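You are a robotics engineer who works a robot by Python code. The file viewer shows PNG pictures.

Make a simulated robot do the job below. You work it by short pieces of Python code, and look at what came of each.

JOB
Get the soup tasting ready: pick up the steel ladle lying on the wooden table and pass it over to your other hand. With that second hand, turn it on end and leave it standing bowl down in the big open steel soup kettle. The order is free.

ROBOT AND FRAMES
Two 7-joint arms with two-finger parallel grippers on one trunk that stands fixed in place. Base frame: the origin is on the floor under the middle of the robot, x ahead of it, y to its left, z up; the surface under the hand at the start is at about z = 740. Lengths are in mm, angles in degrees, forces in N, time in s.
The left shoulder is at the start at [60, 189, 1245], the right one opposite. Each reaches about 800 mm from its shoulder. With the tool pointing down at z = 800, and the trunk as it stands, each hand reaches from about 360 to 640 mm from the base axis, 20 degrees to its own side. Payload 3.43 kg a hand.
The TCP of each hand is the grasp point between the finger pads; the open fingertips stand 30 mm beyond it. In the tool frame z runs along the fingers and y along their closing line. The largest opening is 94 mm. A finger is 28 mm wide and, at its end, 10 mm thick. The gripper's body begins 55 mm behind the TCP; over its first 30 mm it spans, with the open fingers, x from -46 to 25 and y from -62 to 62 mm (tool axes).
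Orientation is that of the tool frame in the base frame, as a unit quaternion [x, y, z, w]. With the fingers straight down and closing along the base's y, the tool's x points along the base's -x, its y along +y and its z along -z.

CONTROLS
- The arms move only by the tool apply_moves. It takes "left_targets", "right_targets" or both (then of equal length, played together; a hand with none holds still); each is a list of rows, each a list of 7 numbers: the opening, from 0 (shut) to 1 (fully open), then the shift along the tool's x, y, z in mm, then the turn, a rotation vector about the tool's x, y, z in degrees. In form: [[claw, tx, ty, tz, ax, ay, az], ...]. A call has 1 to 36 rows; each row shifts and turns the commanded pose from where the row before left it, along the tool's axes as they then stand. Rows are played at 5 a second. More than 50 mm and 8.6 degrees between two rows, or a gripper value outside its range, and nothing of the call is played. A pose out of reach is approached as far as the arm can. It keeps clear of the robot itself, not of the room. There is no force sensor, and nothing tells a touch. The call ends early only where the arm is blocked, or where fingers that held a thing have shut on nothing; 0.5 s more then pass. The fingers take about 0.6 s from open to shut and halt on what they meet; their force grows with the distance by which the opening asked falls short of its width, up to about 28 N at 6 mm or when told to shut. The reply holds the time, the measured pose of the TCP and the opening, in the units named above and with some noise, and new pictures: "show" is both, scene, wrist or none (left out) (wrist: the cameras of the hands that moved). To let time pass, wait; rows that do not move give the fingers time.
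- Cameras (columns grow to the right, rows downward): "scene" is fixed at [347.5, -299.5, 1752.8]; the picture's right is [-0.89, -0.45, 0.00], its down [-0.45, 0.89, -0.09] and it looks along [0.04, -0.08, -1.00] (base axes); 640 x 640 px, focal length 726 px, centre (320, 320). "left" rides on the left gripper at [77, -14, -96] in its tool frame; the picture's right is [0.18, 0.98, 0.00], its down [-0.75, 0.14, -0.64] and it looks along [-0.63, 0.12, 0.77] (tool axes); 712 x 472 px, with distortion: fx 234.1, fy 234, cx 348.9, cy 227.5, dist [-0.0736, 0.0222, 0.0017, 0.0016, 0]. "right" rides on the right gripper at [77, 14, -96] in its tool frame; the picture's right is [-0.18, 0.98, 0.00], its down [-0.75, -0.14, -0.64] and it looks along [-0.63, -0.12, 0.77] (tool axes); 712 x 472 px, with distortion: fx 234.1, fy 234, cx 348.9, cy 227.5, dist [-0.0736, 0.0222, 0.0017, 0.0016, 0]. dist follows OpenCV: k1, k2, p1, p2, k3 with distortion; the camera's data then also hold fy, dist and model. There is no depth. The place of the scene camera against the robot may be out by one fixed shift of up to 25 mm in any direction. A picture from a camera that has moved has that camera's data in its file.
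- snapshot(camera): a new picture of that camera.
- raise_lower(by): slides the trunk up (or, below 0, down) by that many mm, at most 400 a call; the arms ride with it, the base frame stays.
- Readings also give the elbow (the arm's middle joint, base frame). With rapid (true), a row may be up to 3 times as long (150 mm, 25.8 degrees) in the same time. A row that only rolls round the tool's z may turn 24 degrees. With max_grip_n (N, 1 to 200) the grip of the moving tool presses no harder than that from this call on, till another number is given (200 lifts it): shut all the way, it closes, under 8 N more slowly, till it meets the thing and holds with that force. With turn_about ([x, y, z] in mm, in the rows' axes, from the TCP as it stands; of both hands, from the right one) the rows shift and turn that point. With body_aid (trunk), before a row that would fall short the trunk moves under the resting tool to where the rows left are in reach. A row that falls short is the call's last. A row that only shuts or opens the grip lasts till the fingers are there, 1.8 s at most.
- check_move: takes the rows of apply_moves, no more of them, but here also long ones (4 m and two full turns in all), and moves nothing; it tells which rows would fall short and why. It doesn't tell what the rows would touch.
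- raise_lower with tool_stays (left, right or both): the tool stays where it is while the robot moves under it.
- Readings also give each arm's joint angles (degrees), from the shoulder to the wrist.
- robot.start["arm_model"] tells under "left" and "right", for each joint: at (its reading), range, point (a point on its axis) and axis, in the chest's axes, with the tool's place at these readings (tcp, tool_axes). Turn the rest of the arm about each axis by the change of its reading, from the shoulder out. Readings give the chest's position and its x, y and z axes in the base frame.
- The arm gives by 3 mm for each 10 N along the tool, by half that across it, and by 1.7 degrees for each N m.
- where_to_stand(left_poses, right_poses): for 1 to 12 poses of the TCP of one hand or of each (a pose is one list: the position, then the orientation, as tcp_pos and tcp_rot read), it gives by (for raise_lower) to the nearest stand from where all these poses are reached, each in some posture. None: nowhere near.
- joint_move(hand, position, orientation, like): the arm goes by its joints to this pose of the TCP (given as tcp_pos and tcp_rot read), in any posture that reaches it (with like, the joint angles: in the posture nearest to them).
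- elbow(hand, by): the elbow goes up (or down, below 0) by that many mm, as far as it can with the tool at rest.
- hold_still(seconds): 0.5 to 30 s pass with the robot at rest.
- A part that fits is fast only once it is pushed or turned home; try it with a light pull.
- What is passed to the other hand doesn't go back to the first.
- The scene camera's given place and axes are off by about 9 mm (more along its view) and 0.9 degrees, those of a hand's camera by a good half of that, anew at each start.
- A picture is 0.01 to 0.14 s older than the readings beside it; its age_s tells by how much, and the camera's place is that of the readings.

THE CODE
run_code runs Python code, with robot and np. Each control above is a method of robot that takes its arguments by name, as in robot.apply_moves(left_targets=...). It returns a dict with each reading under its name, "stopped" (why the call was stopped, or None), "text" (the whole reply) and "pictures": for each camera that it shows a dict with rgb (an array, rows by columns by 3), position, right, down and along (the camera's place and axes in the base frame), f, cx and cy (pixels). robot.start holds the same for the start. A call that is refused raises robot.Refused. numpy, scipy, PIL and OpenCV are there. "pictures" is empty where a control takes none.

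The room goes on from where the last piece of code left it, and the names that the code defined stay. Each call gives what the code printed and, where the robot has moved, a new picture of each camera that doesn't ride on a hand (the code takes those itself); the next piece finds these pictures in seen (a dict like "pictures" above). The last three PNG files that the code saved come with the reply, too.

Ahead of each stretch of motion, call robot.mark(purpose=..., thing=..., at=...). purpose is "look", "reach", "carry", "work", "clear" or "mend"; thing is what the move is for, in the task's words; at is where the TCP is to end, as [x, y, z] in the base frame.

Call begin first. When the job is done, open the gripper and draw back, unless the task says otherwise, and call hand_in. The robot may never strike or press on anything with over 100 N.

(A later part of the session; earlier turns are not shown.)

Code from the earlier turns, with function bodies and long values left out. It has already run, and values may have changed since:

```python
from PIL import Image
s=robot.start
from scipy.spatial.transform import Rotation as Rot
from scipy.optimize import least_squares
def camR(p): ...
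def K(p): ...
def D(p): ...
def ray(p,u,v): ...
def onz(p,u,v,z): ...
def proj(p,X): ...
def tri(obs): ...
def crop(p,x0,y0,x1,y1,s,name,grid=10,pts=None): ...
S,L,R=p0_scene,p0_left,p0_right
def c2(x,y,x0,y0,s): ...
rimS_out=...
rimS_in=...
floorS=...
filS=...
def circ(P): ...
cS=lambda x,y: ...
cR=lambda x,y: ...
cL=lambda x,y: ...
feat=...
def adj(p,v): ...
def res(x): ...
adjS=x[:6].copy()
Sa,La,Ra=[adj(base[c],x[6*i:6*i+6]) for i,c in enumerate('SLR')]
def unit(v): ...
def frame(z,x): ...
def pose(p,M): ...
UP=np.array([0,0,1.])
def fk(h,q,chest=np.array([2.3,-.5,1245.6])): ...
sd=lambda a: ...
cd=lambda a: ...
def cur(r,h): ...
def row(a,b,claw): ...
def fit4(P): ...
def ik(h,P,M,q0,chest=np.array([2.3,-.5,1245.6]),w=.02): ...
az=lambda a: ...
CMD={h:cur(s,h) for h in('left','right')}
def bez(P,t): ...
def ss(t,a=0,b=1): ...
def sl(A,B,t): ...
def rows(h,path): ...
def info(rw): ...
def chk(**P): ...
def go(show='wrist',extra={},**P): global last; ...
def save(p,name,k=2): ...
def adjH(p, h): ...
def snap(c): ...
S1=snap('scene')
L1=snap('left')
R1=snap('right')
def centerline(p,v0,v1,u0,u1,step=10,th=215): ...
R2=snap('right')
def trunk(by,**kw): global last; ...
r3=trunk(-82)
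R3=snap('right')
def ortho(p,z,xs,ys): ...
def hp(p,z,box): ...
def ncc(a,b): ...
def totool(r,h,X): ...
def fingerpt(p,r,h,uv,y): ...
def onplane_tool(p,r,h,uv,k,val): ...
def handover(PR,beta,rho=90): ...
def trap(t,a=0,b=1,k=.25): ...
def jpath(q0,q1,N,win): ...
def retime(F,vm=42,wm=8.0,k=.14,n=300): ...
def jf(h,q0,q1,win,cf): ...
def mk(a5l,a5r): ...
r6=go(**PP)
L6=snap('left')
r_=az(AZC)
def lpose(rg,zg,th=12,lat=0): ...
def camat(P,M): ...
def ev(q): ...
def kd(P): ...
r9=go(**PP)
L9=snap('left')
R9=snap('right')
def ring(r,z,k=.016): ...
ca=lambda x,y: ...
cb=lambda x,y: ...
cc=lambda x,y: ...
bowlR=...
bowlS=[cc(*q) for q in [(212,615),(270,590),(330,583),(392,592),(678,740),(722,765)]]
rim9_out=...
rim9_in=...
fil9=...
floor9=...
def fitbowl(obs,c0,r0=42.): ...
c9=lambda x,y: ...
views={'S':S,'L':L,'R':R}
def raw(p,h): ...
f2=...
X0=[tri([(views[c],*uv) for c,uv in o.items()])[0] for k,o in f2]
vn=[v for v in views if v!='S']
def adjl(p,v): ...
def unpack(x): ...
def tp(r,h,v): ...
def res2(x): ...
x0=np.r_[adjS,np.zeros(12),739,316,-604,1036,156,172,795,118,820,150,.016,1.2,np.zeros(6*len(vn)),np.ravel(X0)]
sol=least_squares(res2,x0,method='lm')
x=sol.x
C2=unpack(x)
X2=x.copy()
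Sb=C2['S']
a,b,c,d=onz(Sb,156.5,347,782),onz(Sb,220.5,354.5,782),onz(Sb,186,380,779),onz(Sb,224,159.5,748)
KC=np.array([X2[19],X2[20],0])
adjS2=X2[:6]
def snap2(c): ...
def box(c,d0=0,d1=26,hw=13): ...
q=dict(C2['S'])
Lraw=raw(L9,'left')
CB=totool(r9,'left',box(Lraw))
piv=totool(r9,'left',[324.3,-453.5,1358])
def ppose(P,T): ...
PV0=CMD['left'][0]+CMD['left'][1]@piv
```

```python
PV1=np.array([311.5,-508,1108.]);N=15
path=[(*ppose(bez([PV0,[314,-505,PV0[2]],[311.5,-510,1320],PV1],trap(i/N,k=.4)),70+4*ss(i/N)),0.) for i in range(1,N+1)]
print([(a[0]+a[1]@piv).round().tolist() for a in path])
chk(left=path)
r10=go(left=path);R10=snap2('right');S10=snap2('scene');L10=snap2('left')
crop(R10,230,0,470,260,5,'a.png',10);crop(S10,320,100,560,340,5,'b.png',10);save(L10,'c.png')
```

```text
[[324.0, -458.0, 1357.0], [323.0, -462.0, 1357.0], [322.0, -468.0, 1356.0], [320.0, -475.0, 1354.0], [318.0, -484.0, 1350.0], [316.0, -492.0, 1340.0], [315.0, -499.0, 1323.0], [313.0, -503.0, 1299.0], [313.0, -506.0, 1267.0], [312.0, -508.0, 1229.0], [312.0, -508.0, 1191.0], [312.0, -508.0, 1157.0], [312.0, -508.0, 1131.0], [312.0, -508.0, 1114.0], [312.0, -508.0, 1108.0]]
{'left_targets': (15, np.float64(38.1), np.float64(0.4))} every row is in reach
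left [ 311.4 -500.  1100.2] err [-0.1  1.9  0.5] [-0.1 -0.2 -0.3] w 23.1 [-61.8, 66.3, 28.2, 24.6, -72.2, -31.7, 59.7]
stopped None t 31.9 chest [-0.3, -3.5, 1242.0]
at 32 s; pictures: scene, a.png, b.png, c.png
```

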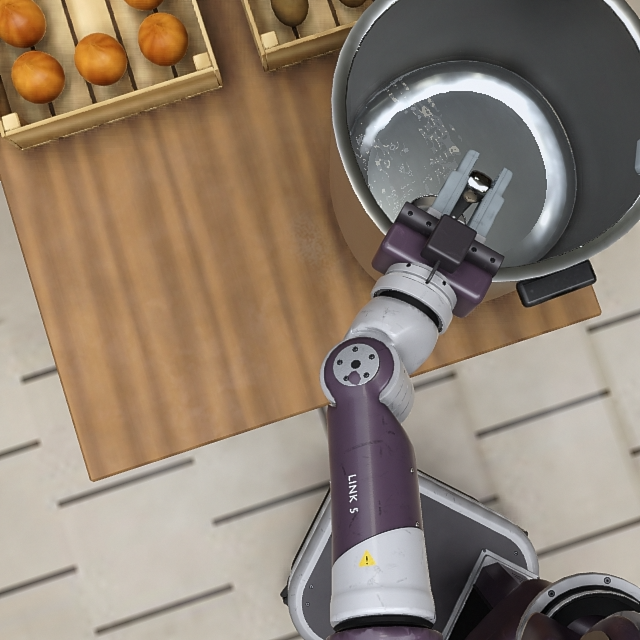

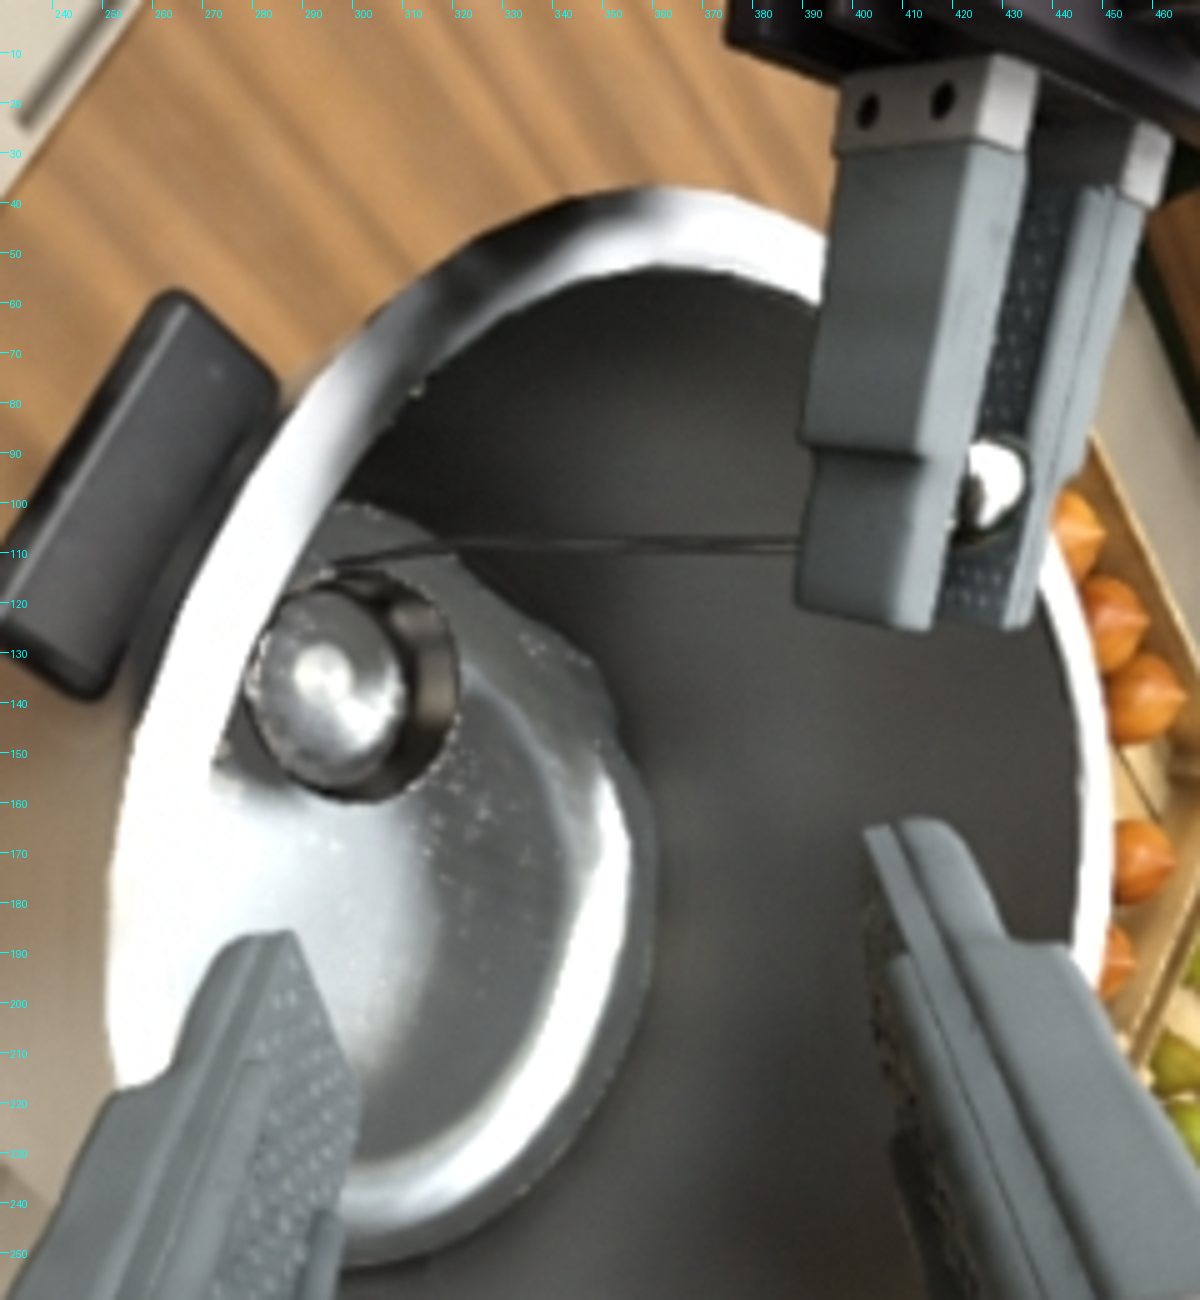

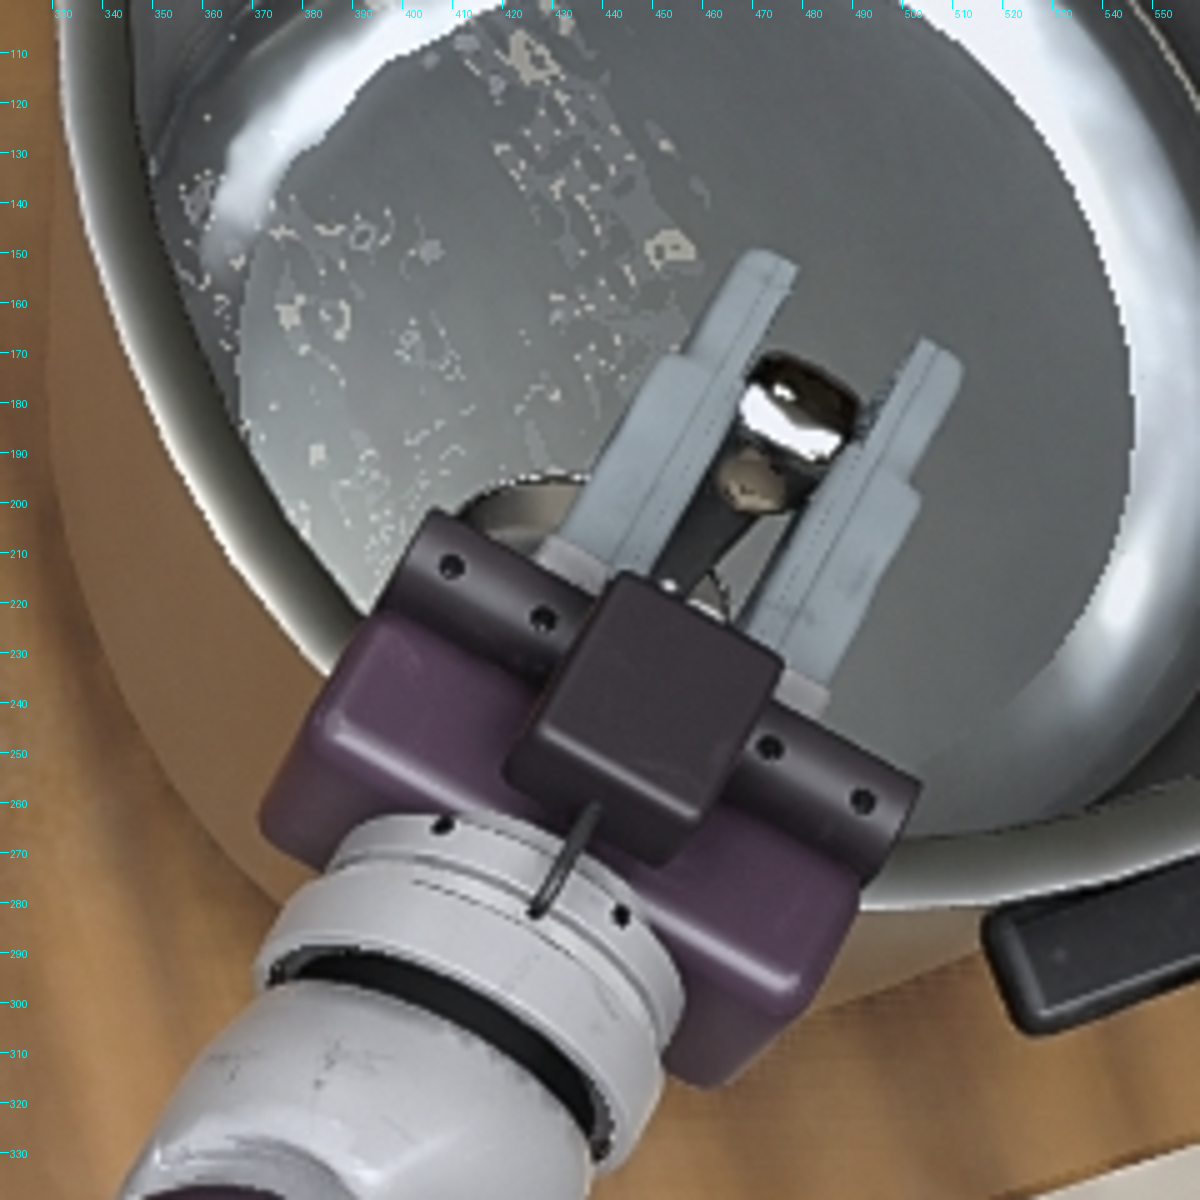

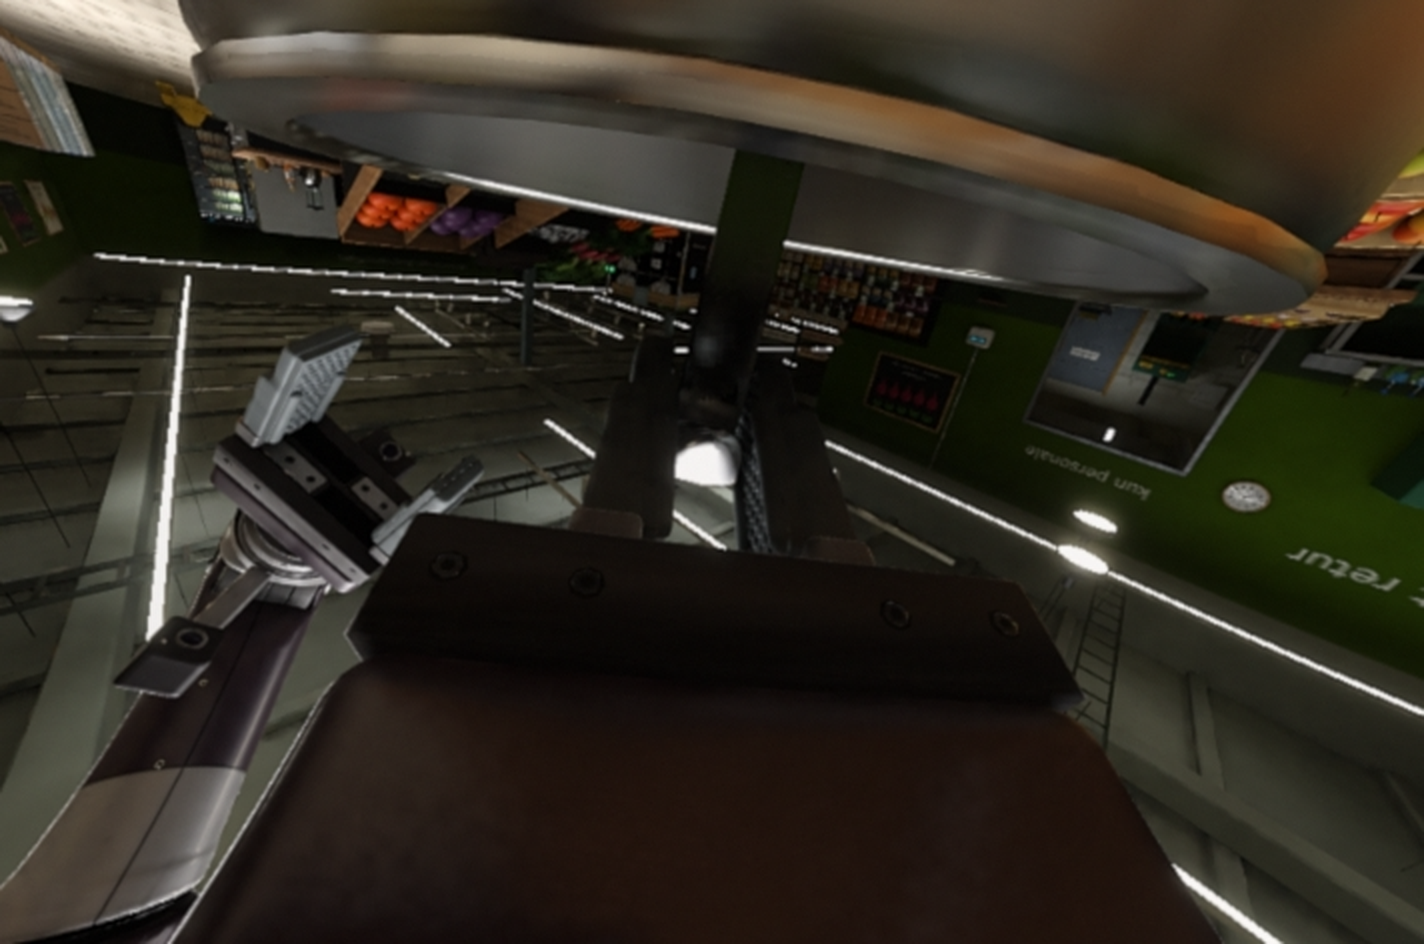

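```python
c10=lambda x,y:c2(x,y,230,0,5);cs10=lambda x,y:c2(x,y,320,100,5)
b10=[(R10,c10(*q)) for q in [(345,568),(410,590),(452,640),(460,700),(435,765),(365,803),(295,780),(255,725),(248,670),(280,600)]]+[(S10,cs10(*q)) for q in [(470,500),(520,480),(580,478),(712,572),(727,615)]]
print(fitbowl(b10,[320,-535,847]))
robot.mark(purpose='carry',thing='steel ladle',at=[311.5,-502.,1083.])
p0,M0=CMD['left'];N=4
path=[(p0-UP*17*ss(i/N),M0,0.) for i in range(1,N+1)]
chk(left=path)
r11=go(left=path,extra={'max_grip_n':9});R11=snap2('right');S11=snap2('scene');L11=snap2('left')
def pair(A,B,box,k,name,gain=1):
    x0,y0,x1,y1=box;im=np.hstack([p['rgb'][y0:y1,x0:x1] for p in (A,B)]);im=(255*(im/255.)**(1/gain)).astype(np.uint8);Image.fromarray(im).resize((im.shape[1]*k,im.shape[0]*k),Image.BICUBIC).save(name)
pair(L10,L11,(310,20,420,270),5,'a.png',1.8);crop(R11,230,0,470,260,5,'b.png',10)
```

```text
(array([ 317. , -521.7,  840.2]), array([-6.6, -7.2]), np.float64(41.70735885567545), np.float64(0.74969794246406))
{'left_targets': (4, np.float64(5.8), np.float64(0.0))} every row is in reach
left [ 311.2 -500.7 1086. ] err [-0.3  1.2  3.3] [-0.2 -0.3 -0.2] w 23.3 [-61.8, 69.2, 27.2, 23.1, -71.4, -31.9, 58.7]
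stopped None t 32.9 chest [-0.2, -2.6, 1240.6]
at 33 s; pictures: scene, a.png, b.png
```

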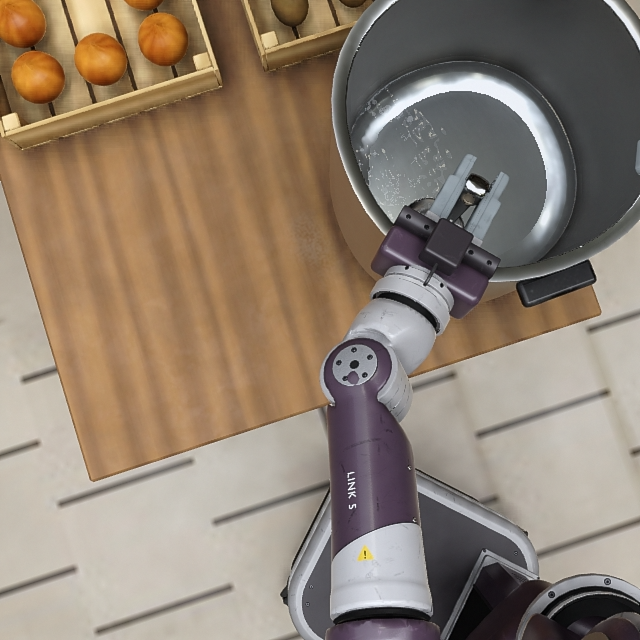

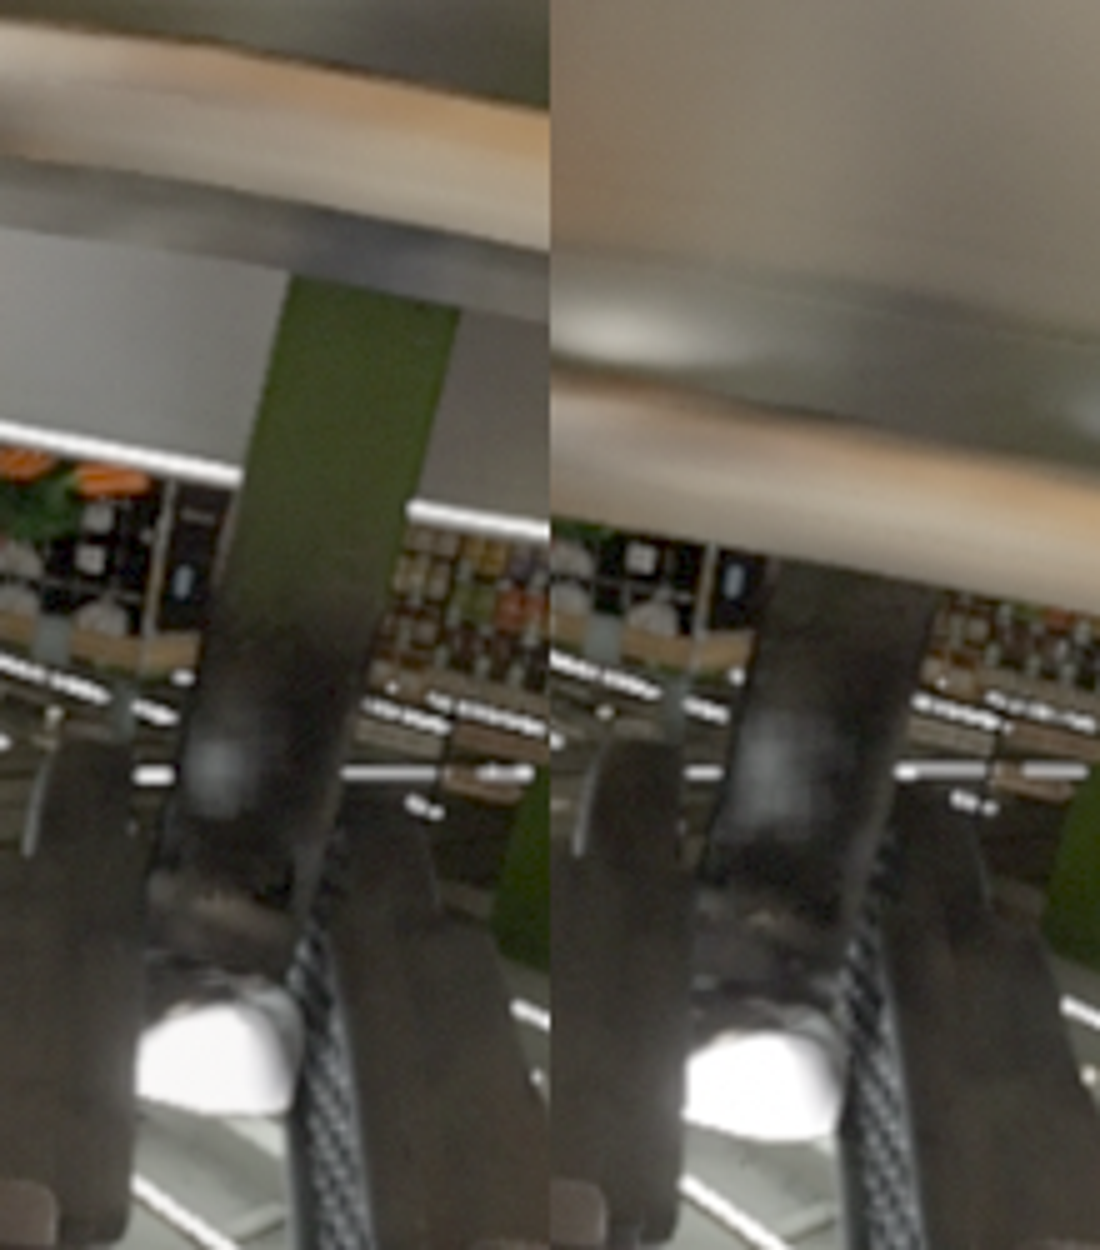

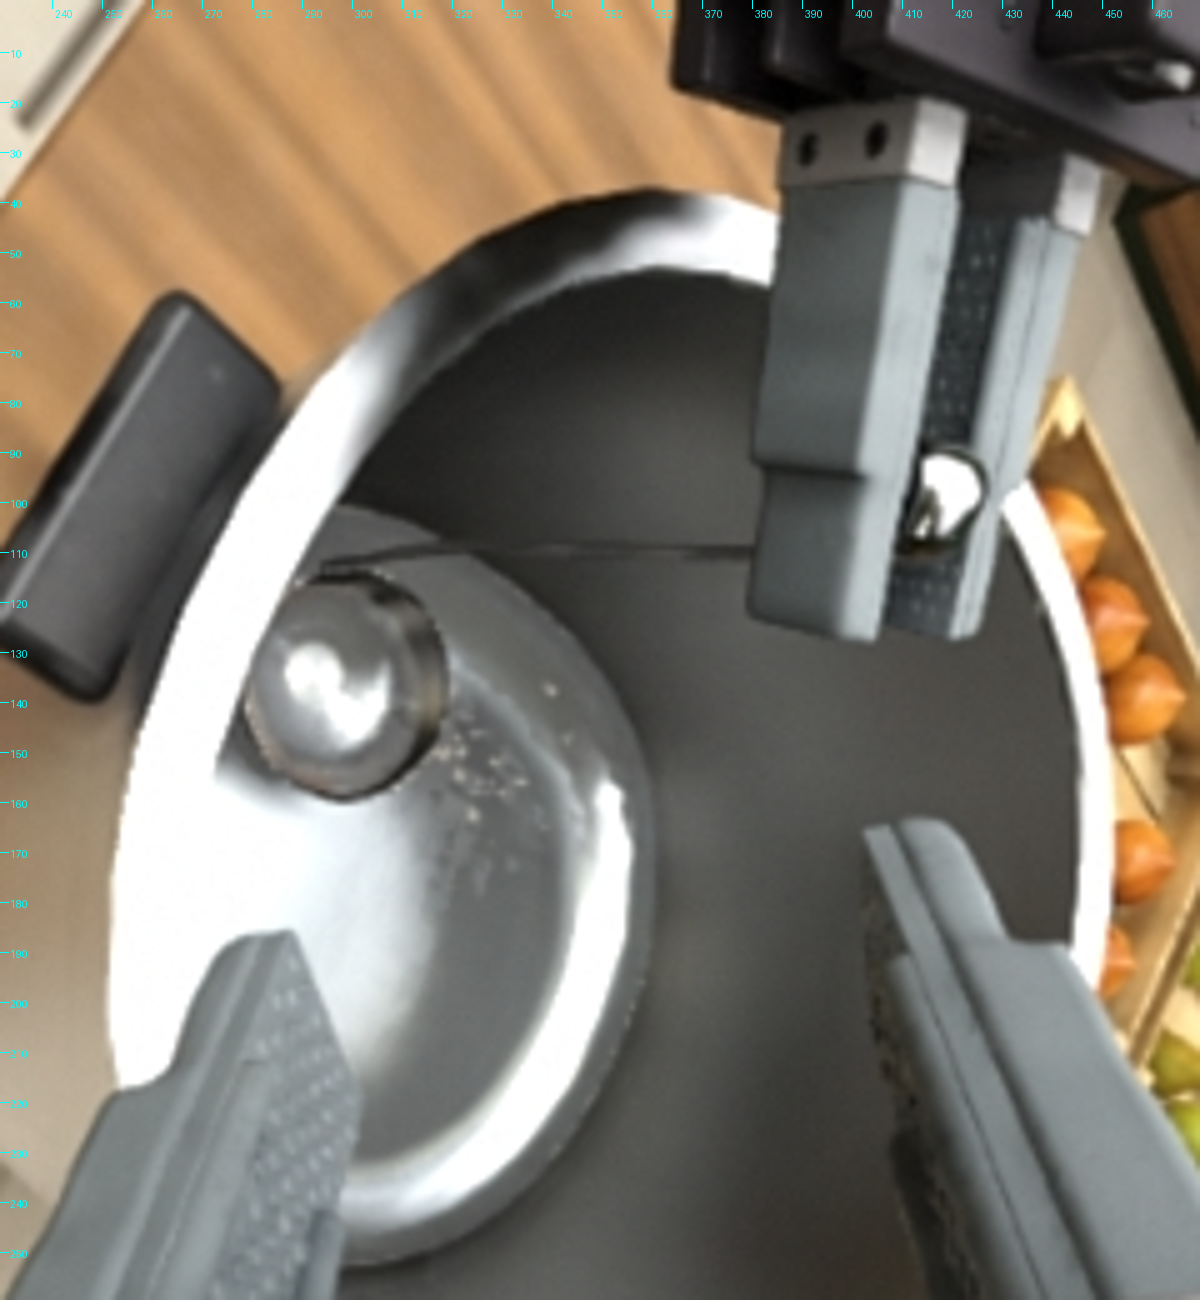

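```python
p0,M0=CMD['left'];N=7
def arc(t):
    d=13.0*t
    out=5.9*cd(d)+298.6*sd(d)-5.9;dz=298.6*cd(d)-5.9*sd(d)-298.6-1.3*(1-(1-t)**2)
    return p0+r_*out+UP*(dz+2.0*min(1,t*12))+np.array([4.,0,0])*t
path=[(arc(ss(i/N)),M0,0.) for i in range(1,N+1)]
chk(left=path)
robot.mark(purpose='carry',thing='steel ladle',at=[float(v) for v in path[-1][0]])
r12=go(left=path);R12=snap2('right');S12=snap2('scene');L12=snap2('left')
pair(L11,L12,(310,20,420,270),5,'a.png',1.8);crop(R12,250,0,450,180,6,'b.png',10);crop(S12,370,160,520,310,8,'c.png',10)
```

```text
{'left_targets': (7, np.float64(14.5), np.float64(0.0))} every row is in reach
left [ 318.6 -433.3 1073.6] err [-0.4  1.6 -0.9] [-0.1 -0.2 -0.3] w 23.2 [-57.5, 49.5, 52.5, 27.3, -63.1, -38.9, 45.6]
stopped None t 34.9 chest [1.3, -3.2, 1240.4]
at 35 s; pictures: scene, a.png, b.png, c.png
```

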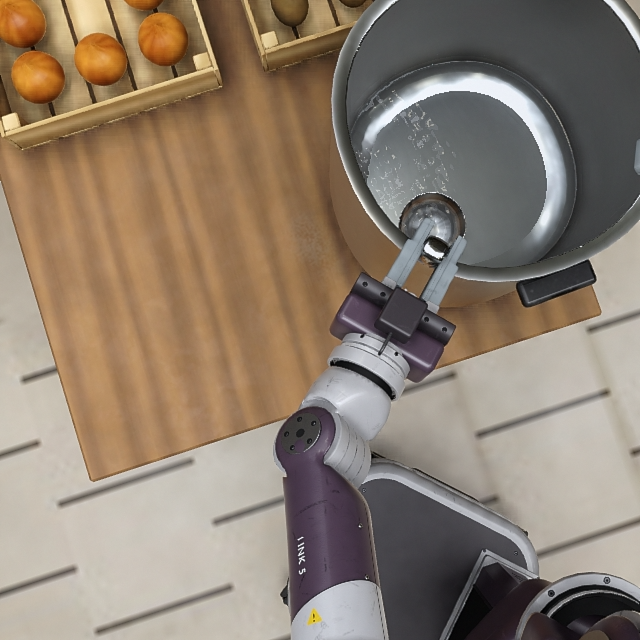

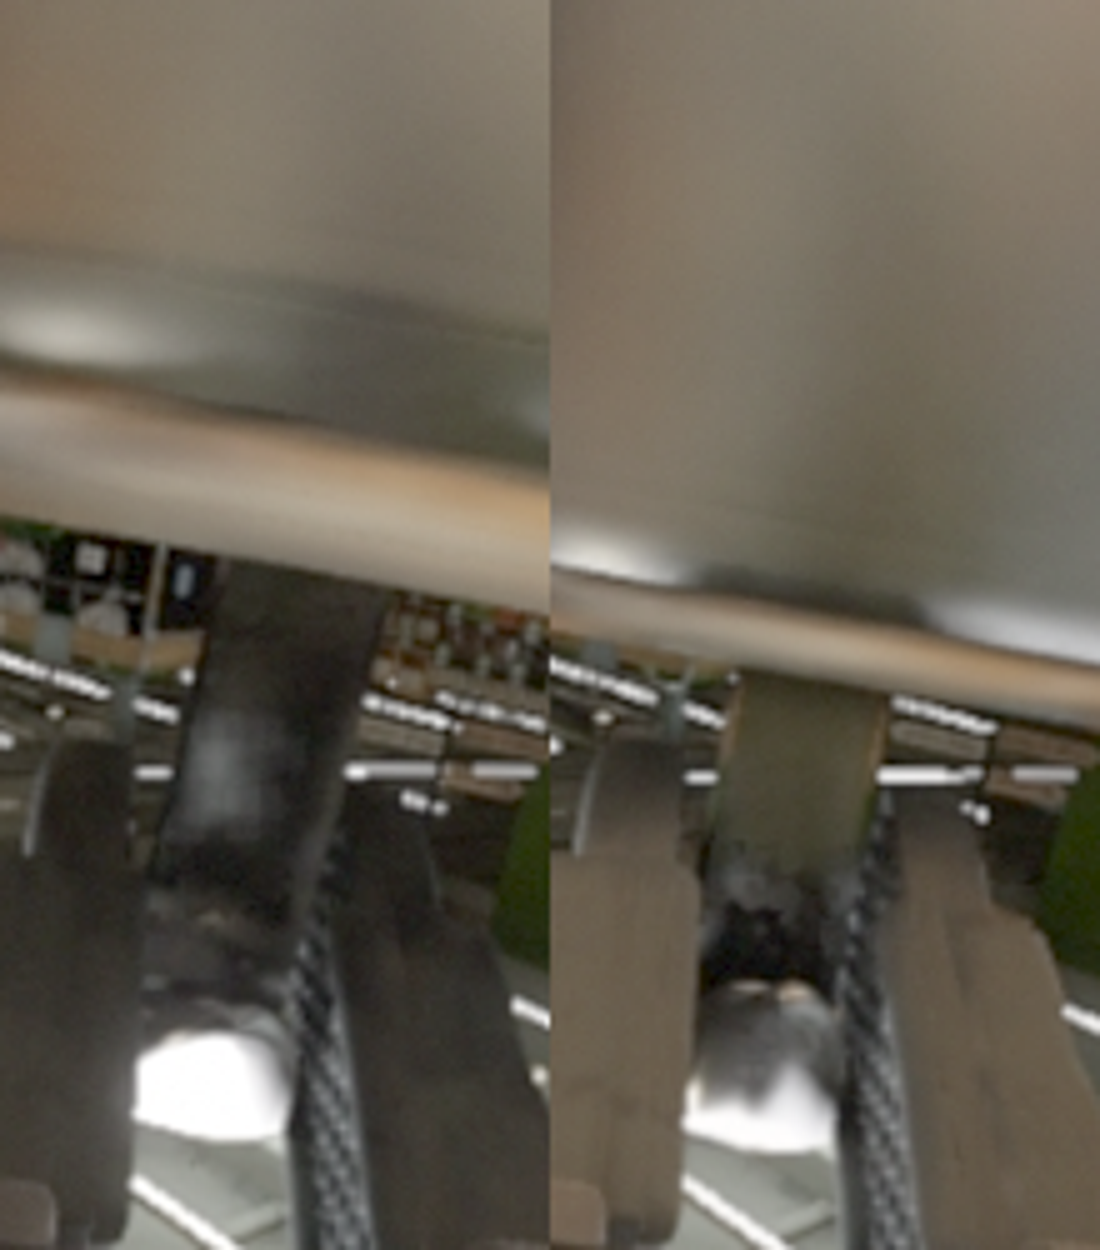

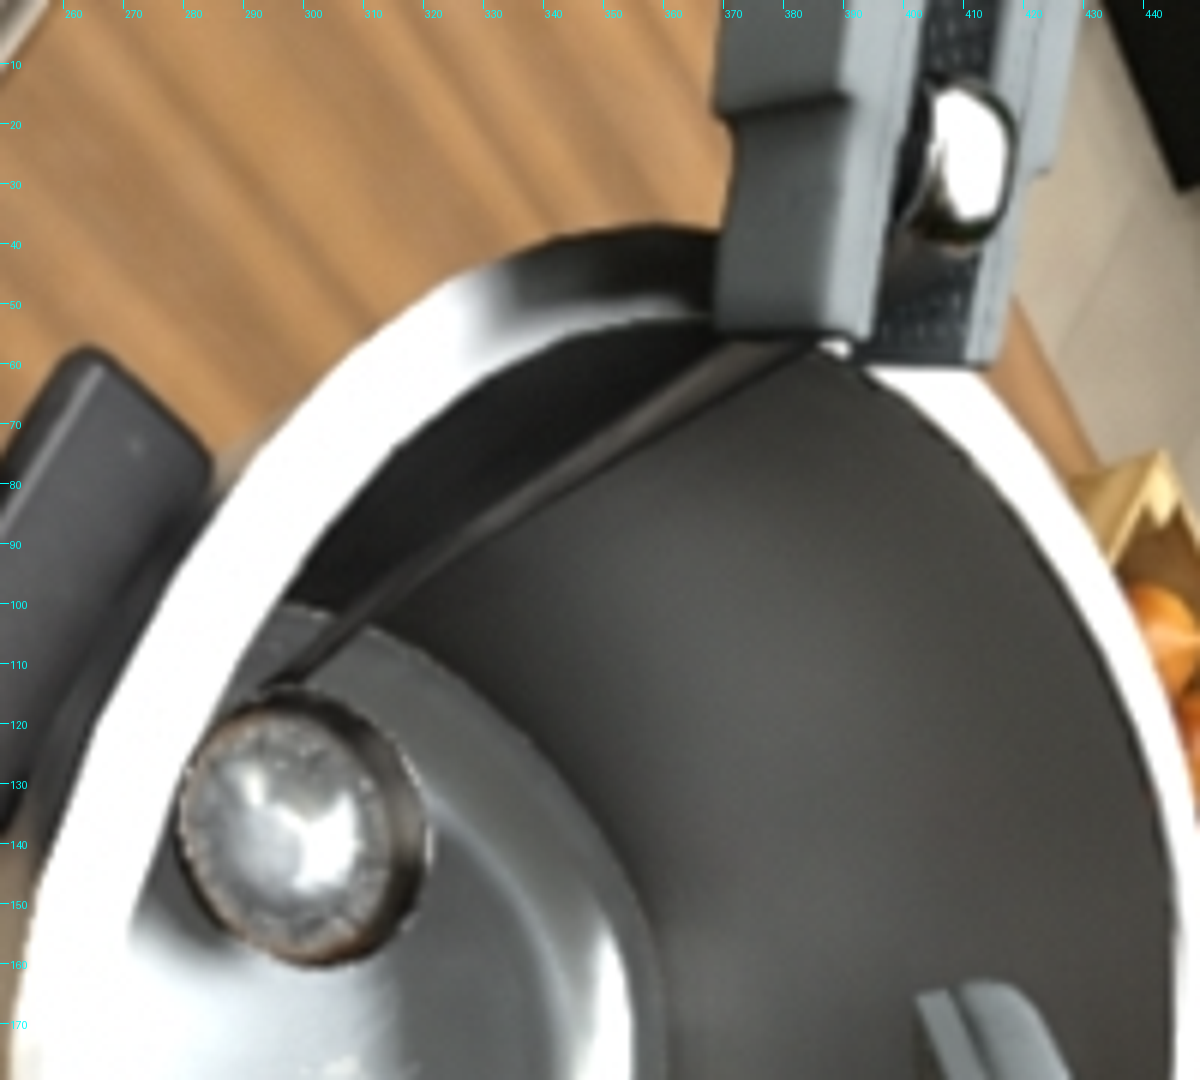

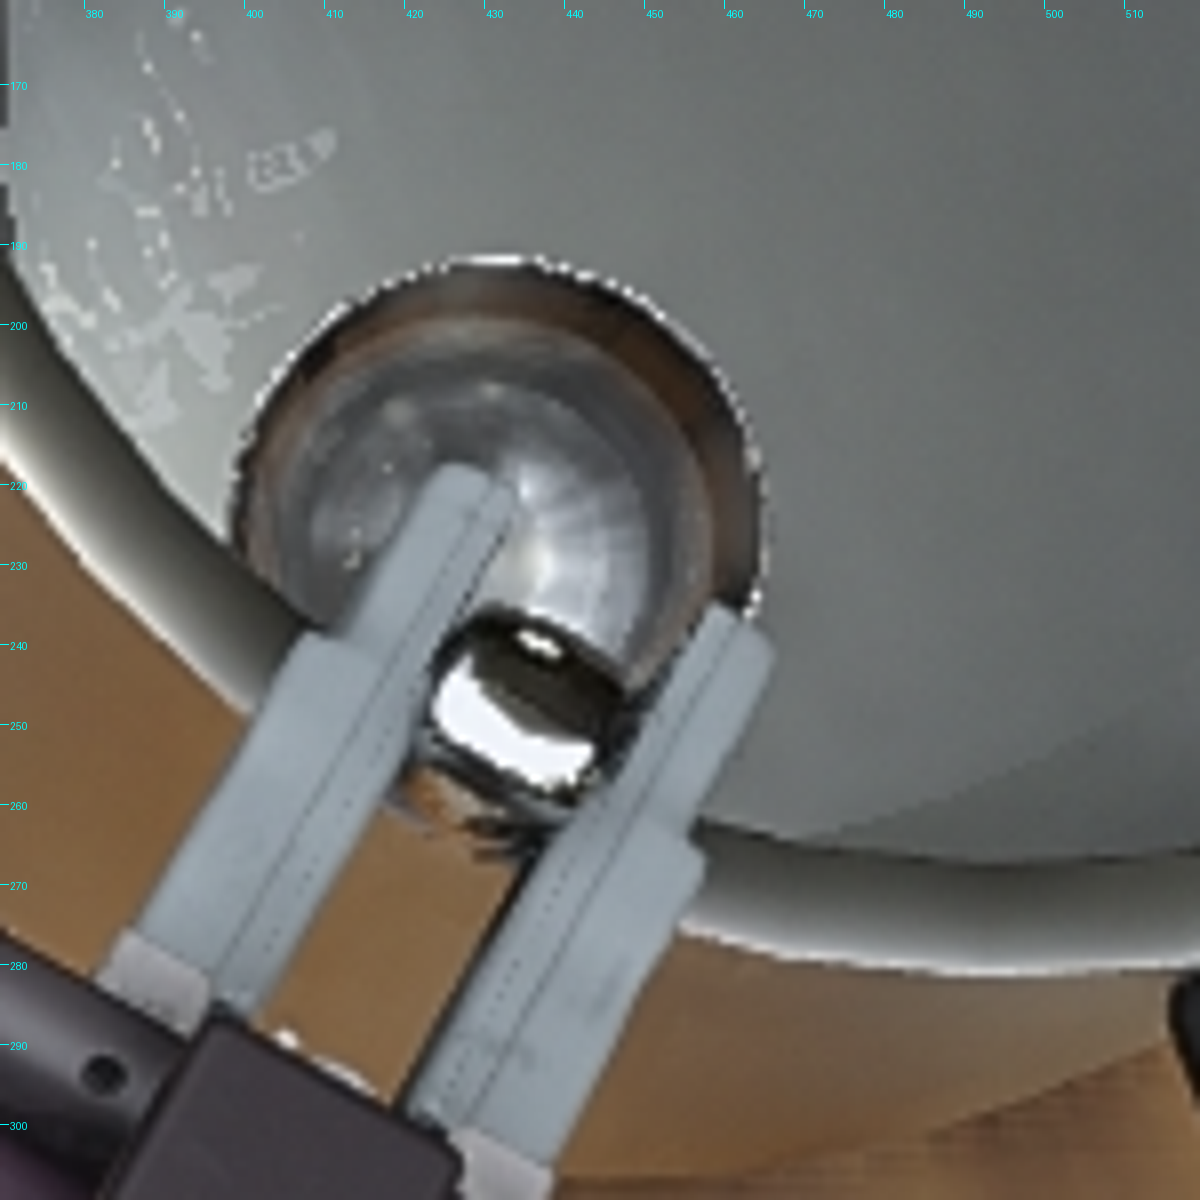

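```python
p0,M0=CMD['left'];BACK=p0-M0[:,2]*125+UP*20
robot.mark(purpose='clear',thing='steel ladle',at=[float(v) for v in BACK])
r13=go(left=[(p0,M0,.40)]);R13=snap2('right');S13=snap2('scene');L13=snap2('left')
pair(L12,L13,(300,120,420,270),5,'a.png',1.8);crop(R13,250,0,450,180,6,'b.png',10);crop(S13,370,160,520,310,8,'c.png',10)
```

```text
left [ 319.  -432.7 1074.3] err [ 0.   2.2 -0.2] [ 0.1 -0.1 -0.1] w 38.1 [-57.4, 49.6, 52.3, 27.4, -63.3, -38.9, 45.7]
stopped None t 36.1 chest [1.2, -2.7, 1240.5]
at 36 s; pictures: scene, a.png, b.png, c.png
```

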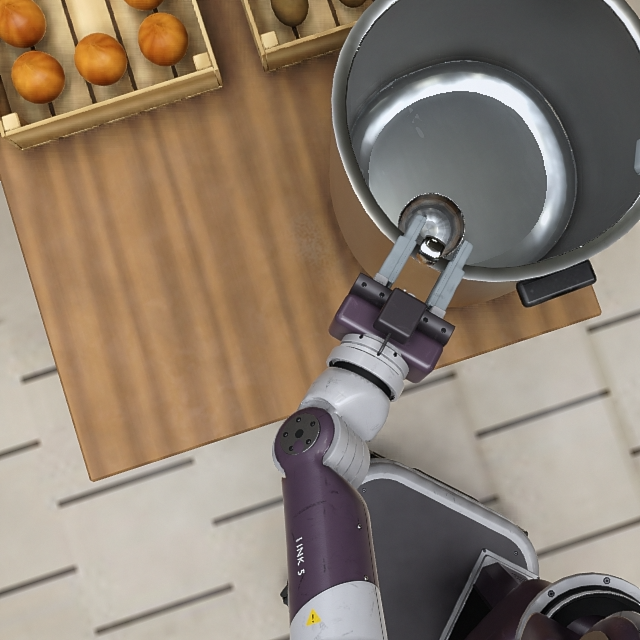

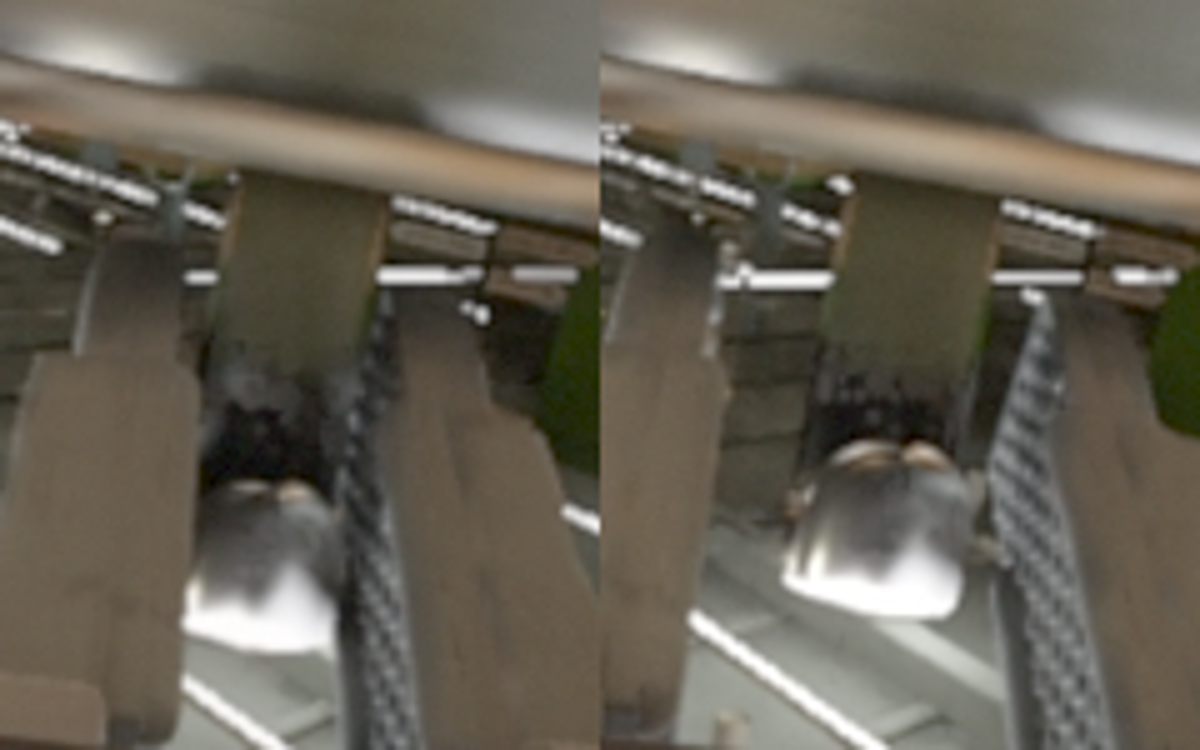

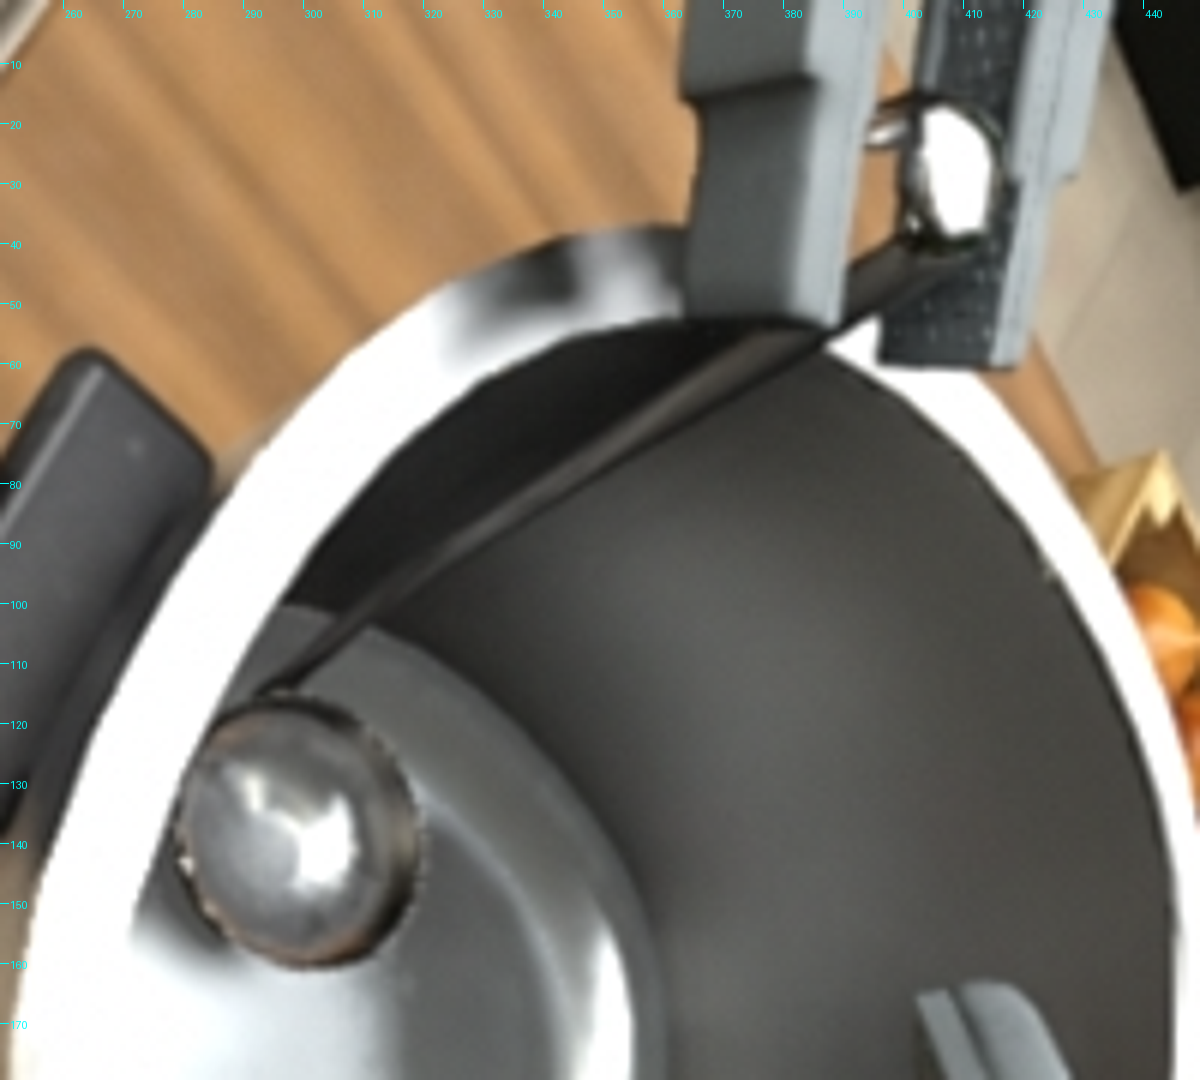

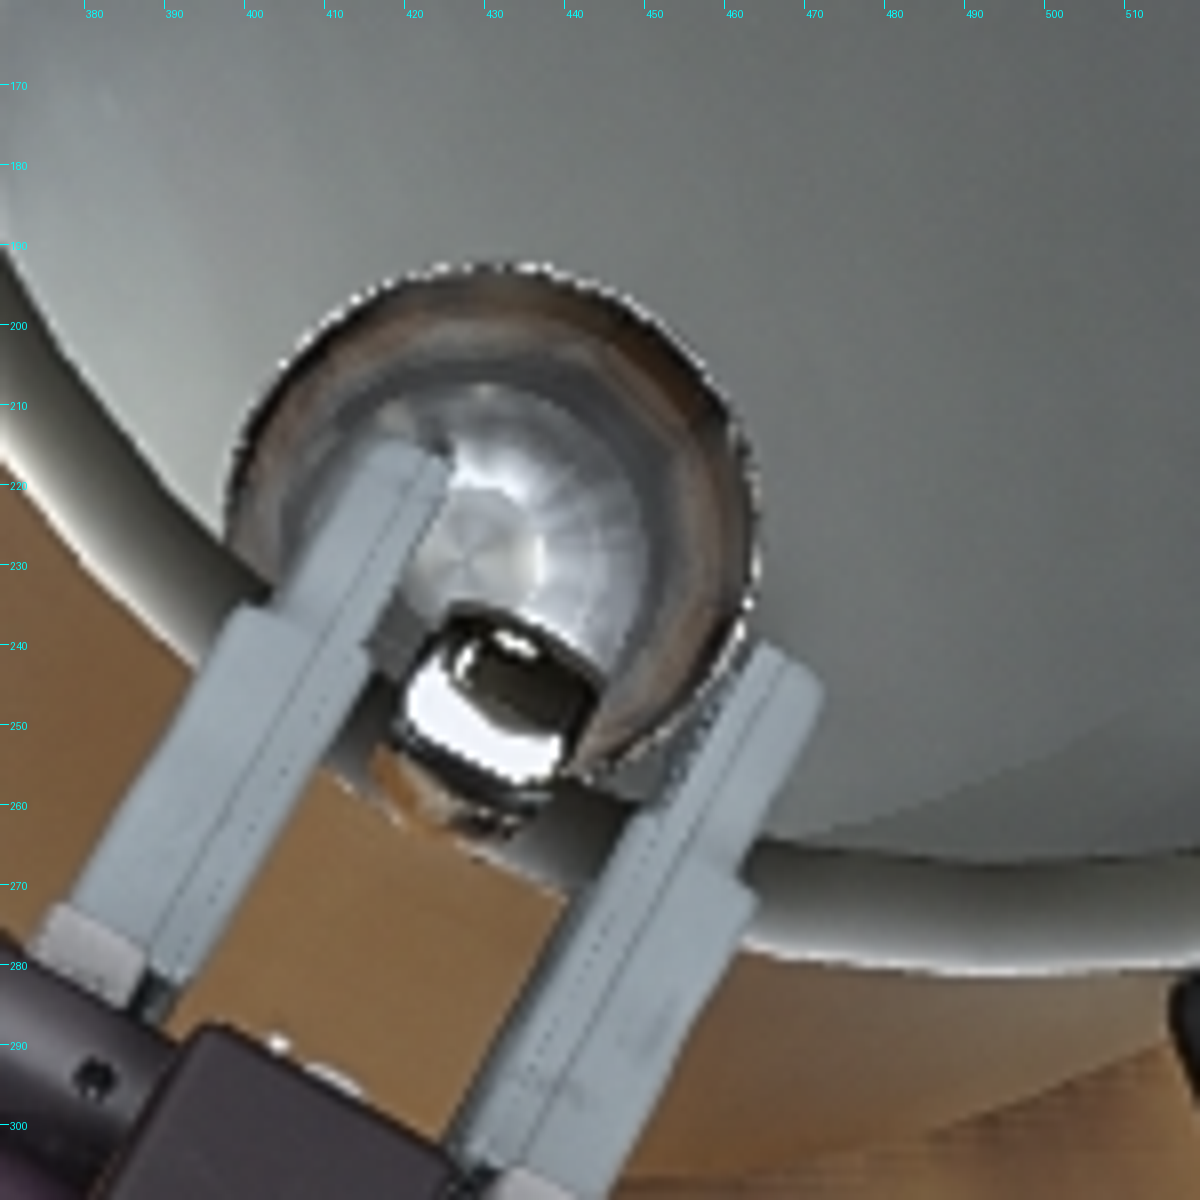

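```python
N=6
path=[(p0+(BACK-p0)*ss(i/N),M0,.4+.6*min(1,i/4)) for i in range(1,N+1)]
chk(left=path)
r14=go(left=path,extra={'max_grip_n':200});R14=snap2('right');S14=snap2('scene');L14=snap2('left')
robot.hold_still(seconds=2)
R15=snap2('right');S15=snap2('scene');L15=snap2('left')
pair(S14,S15,(385,180,485,280),6,'a.png');pair(R14,R15,(260,0,440,180),4,'b.png');pair(S,S15,(0,0,640,500),1,'c.png')
```

```text
{'left_targets': (6, np.float64(31.8), np.float64(0.0))} every row is in reach
left [ 324.5 -312.  1129.4] err [-0.8  3.   0.5] [ 0.2 -0.2  0.1] w 94.1 [-47.8, 15.0, 73.2, 49.8, -64.9, -48.7, 38.9]
stopped None t 37.7 chest [0.7, -2.7, 1241.0]
at 40 s; pictures: scene, a.png, b.png, c.png
```

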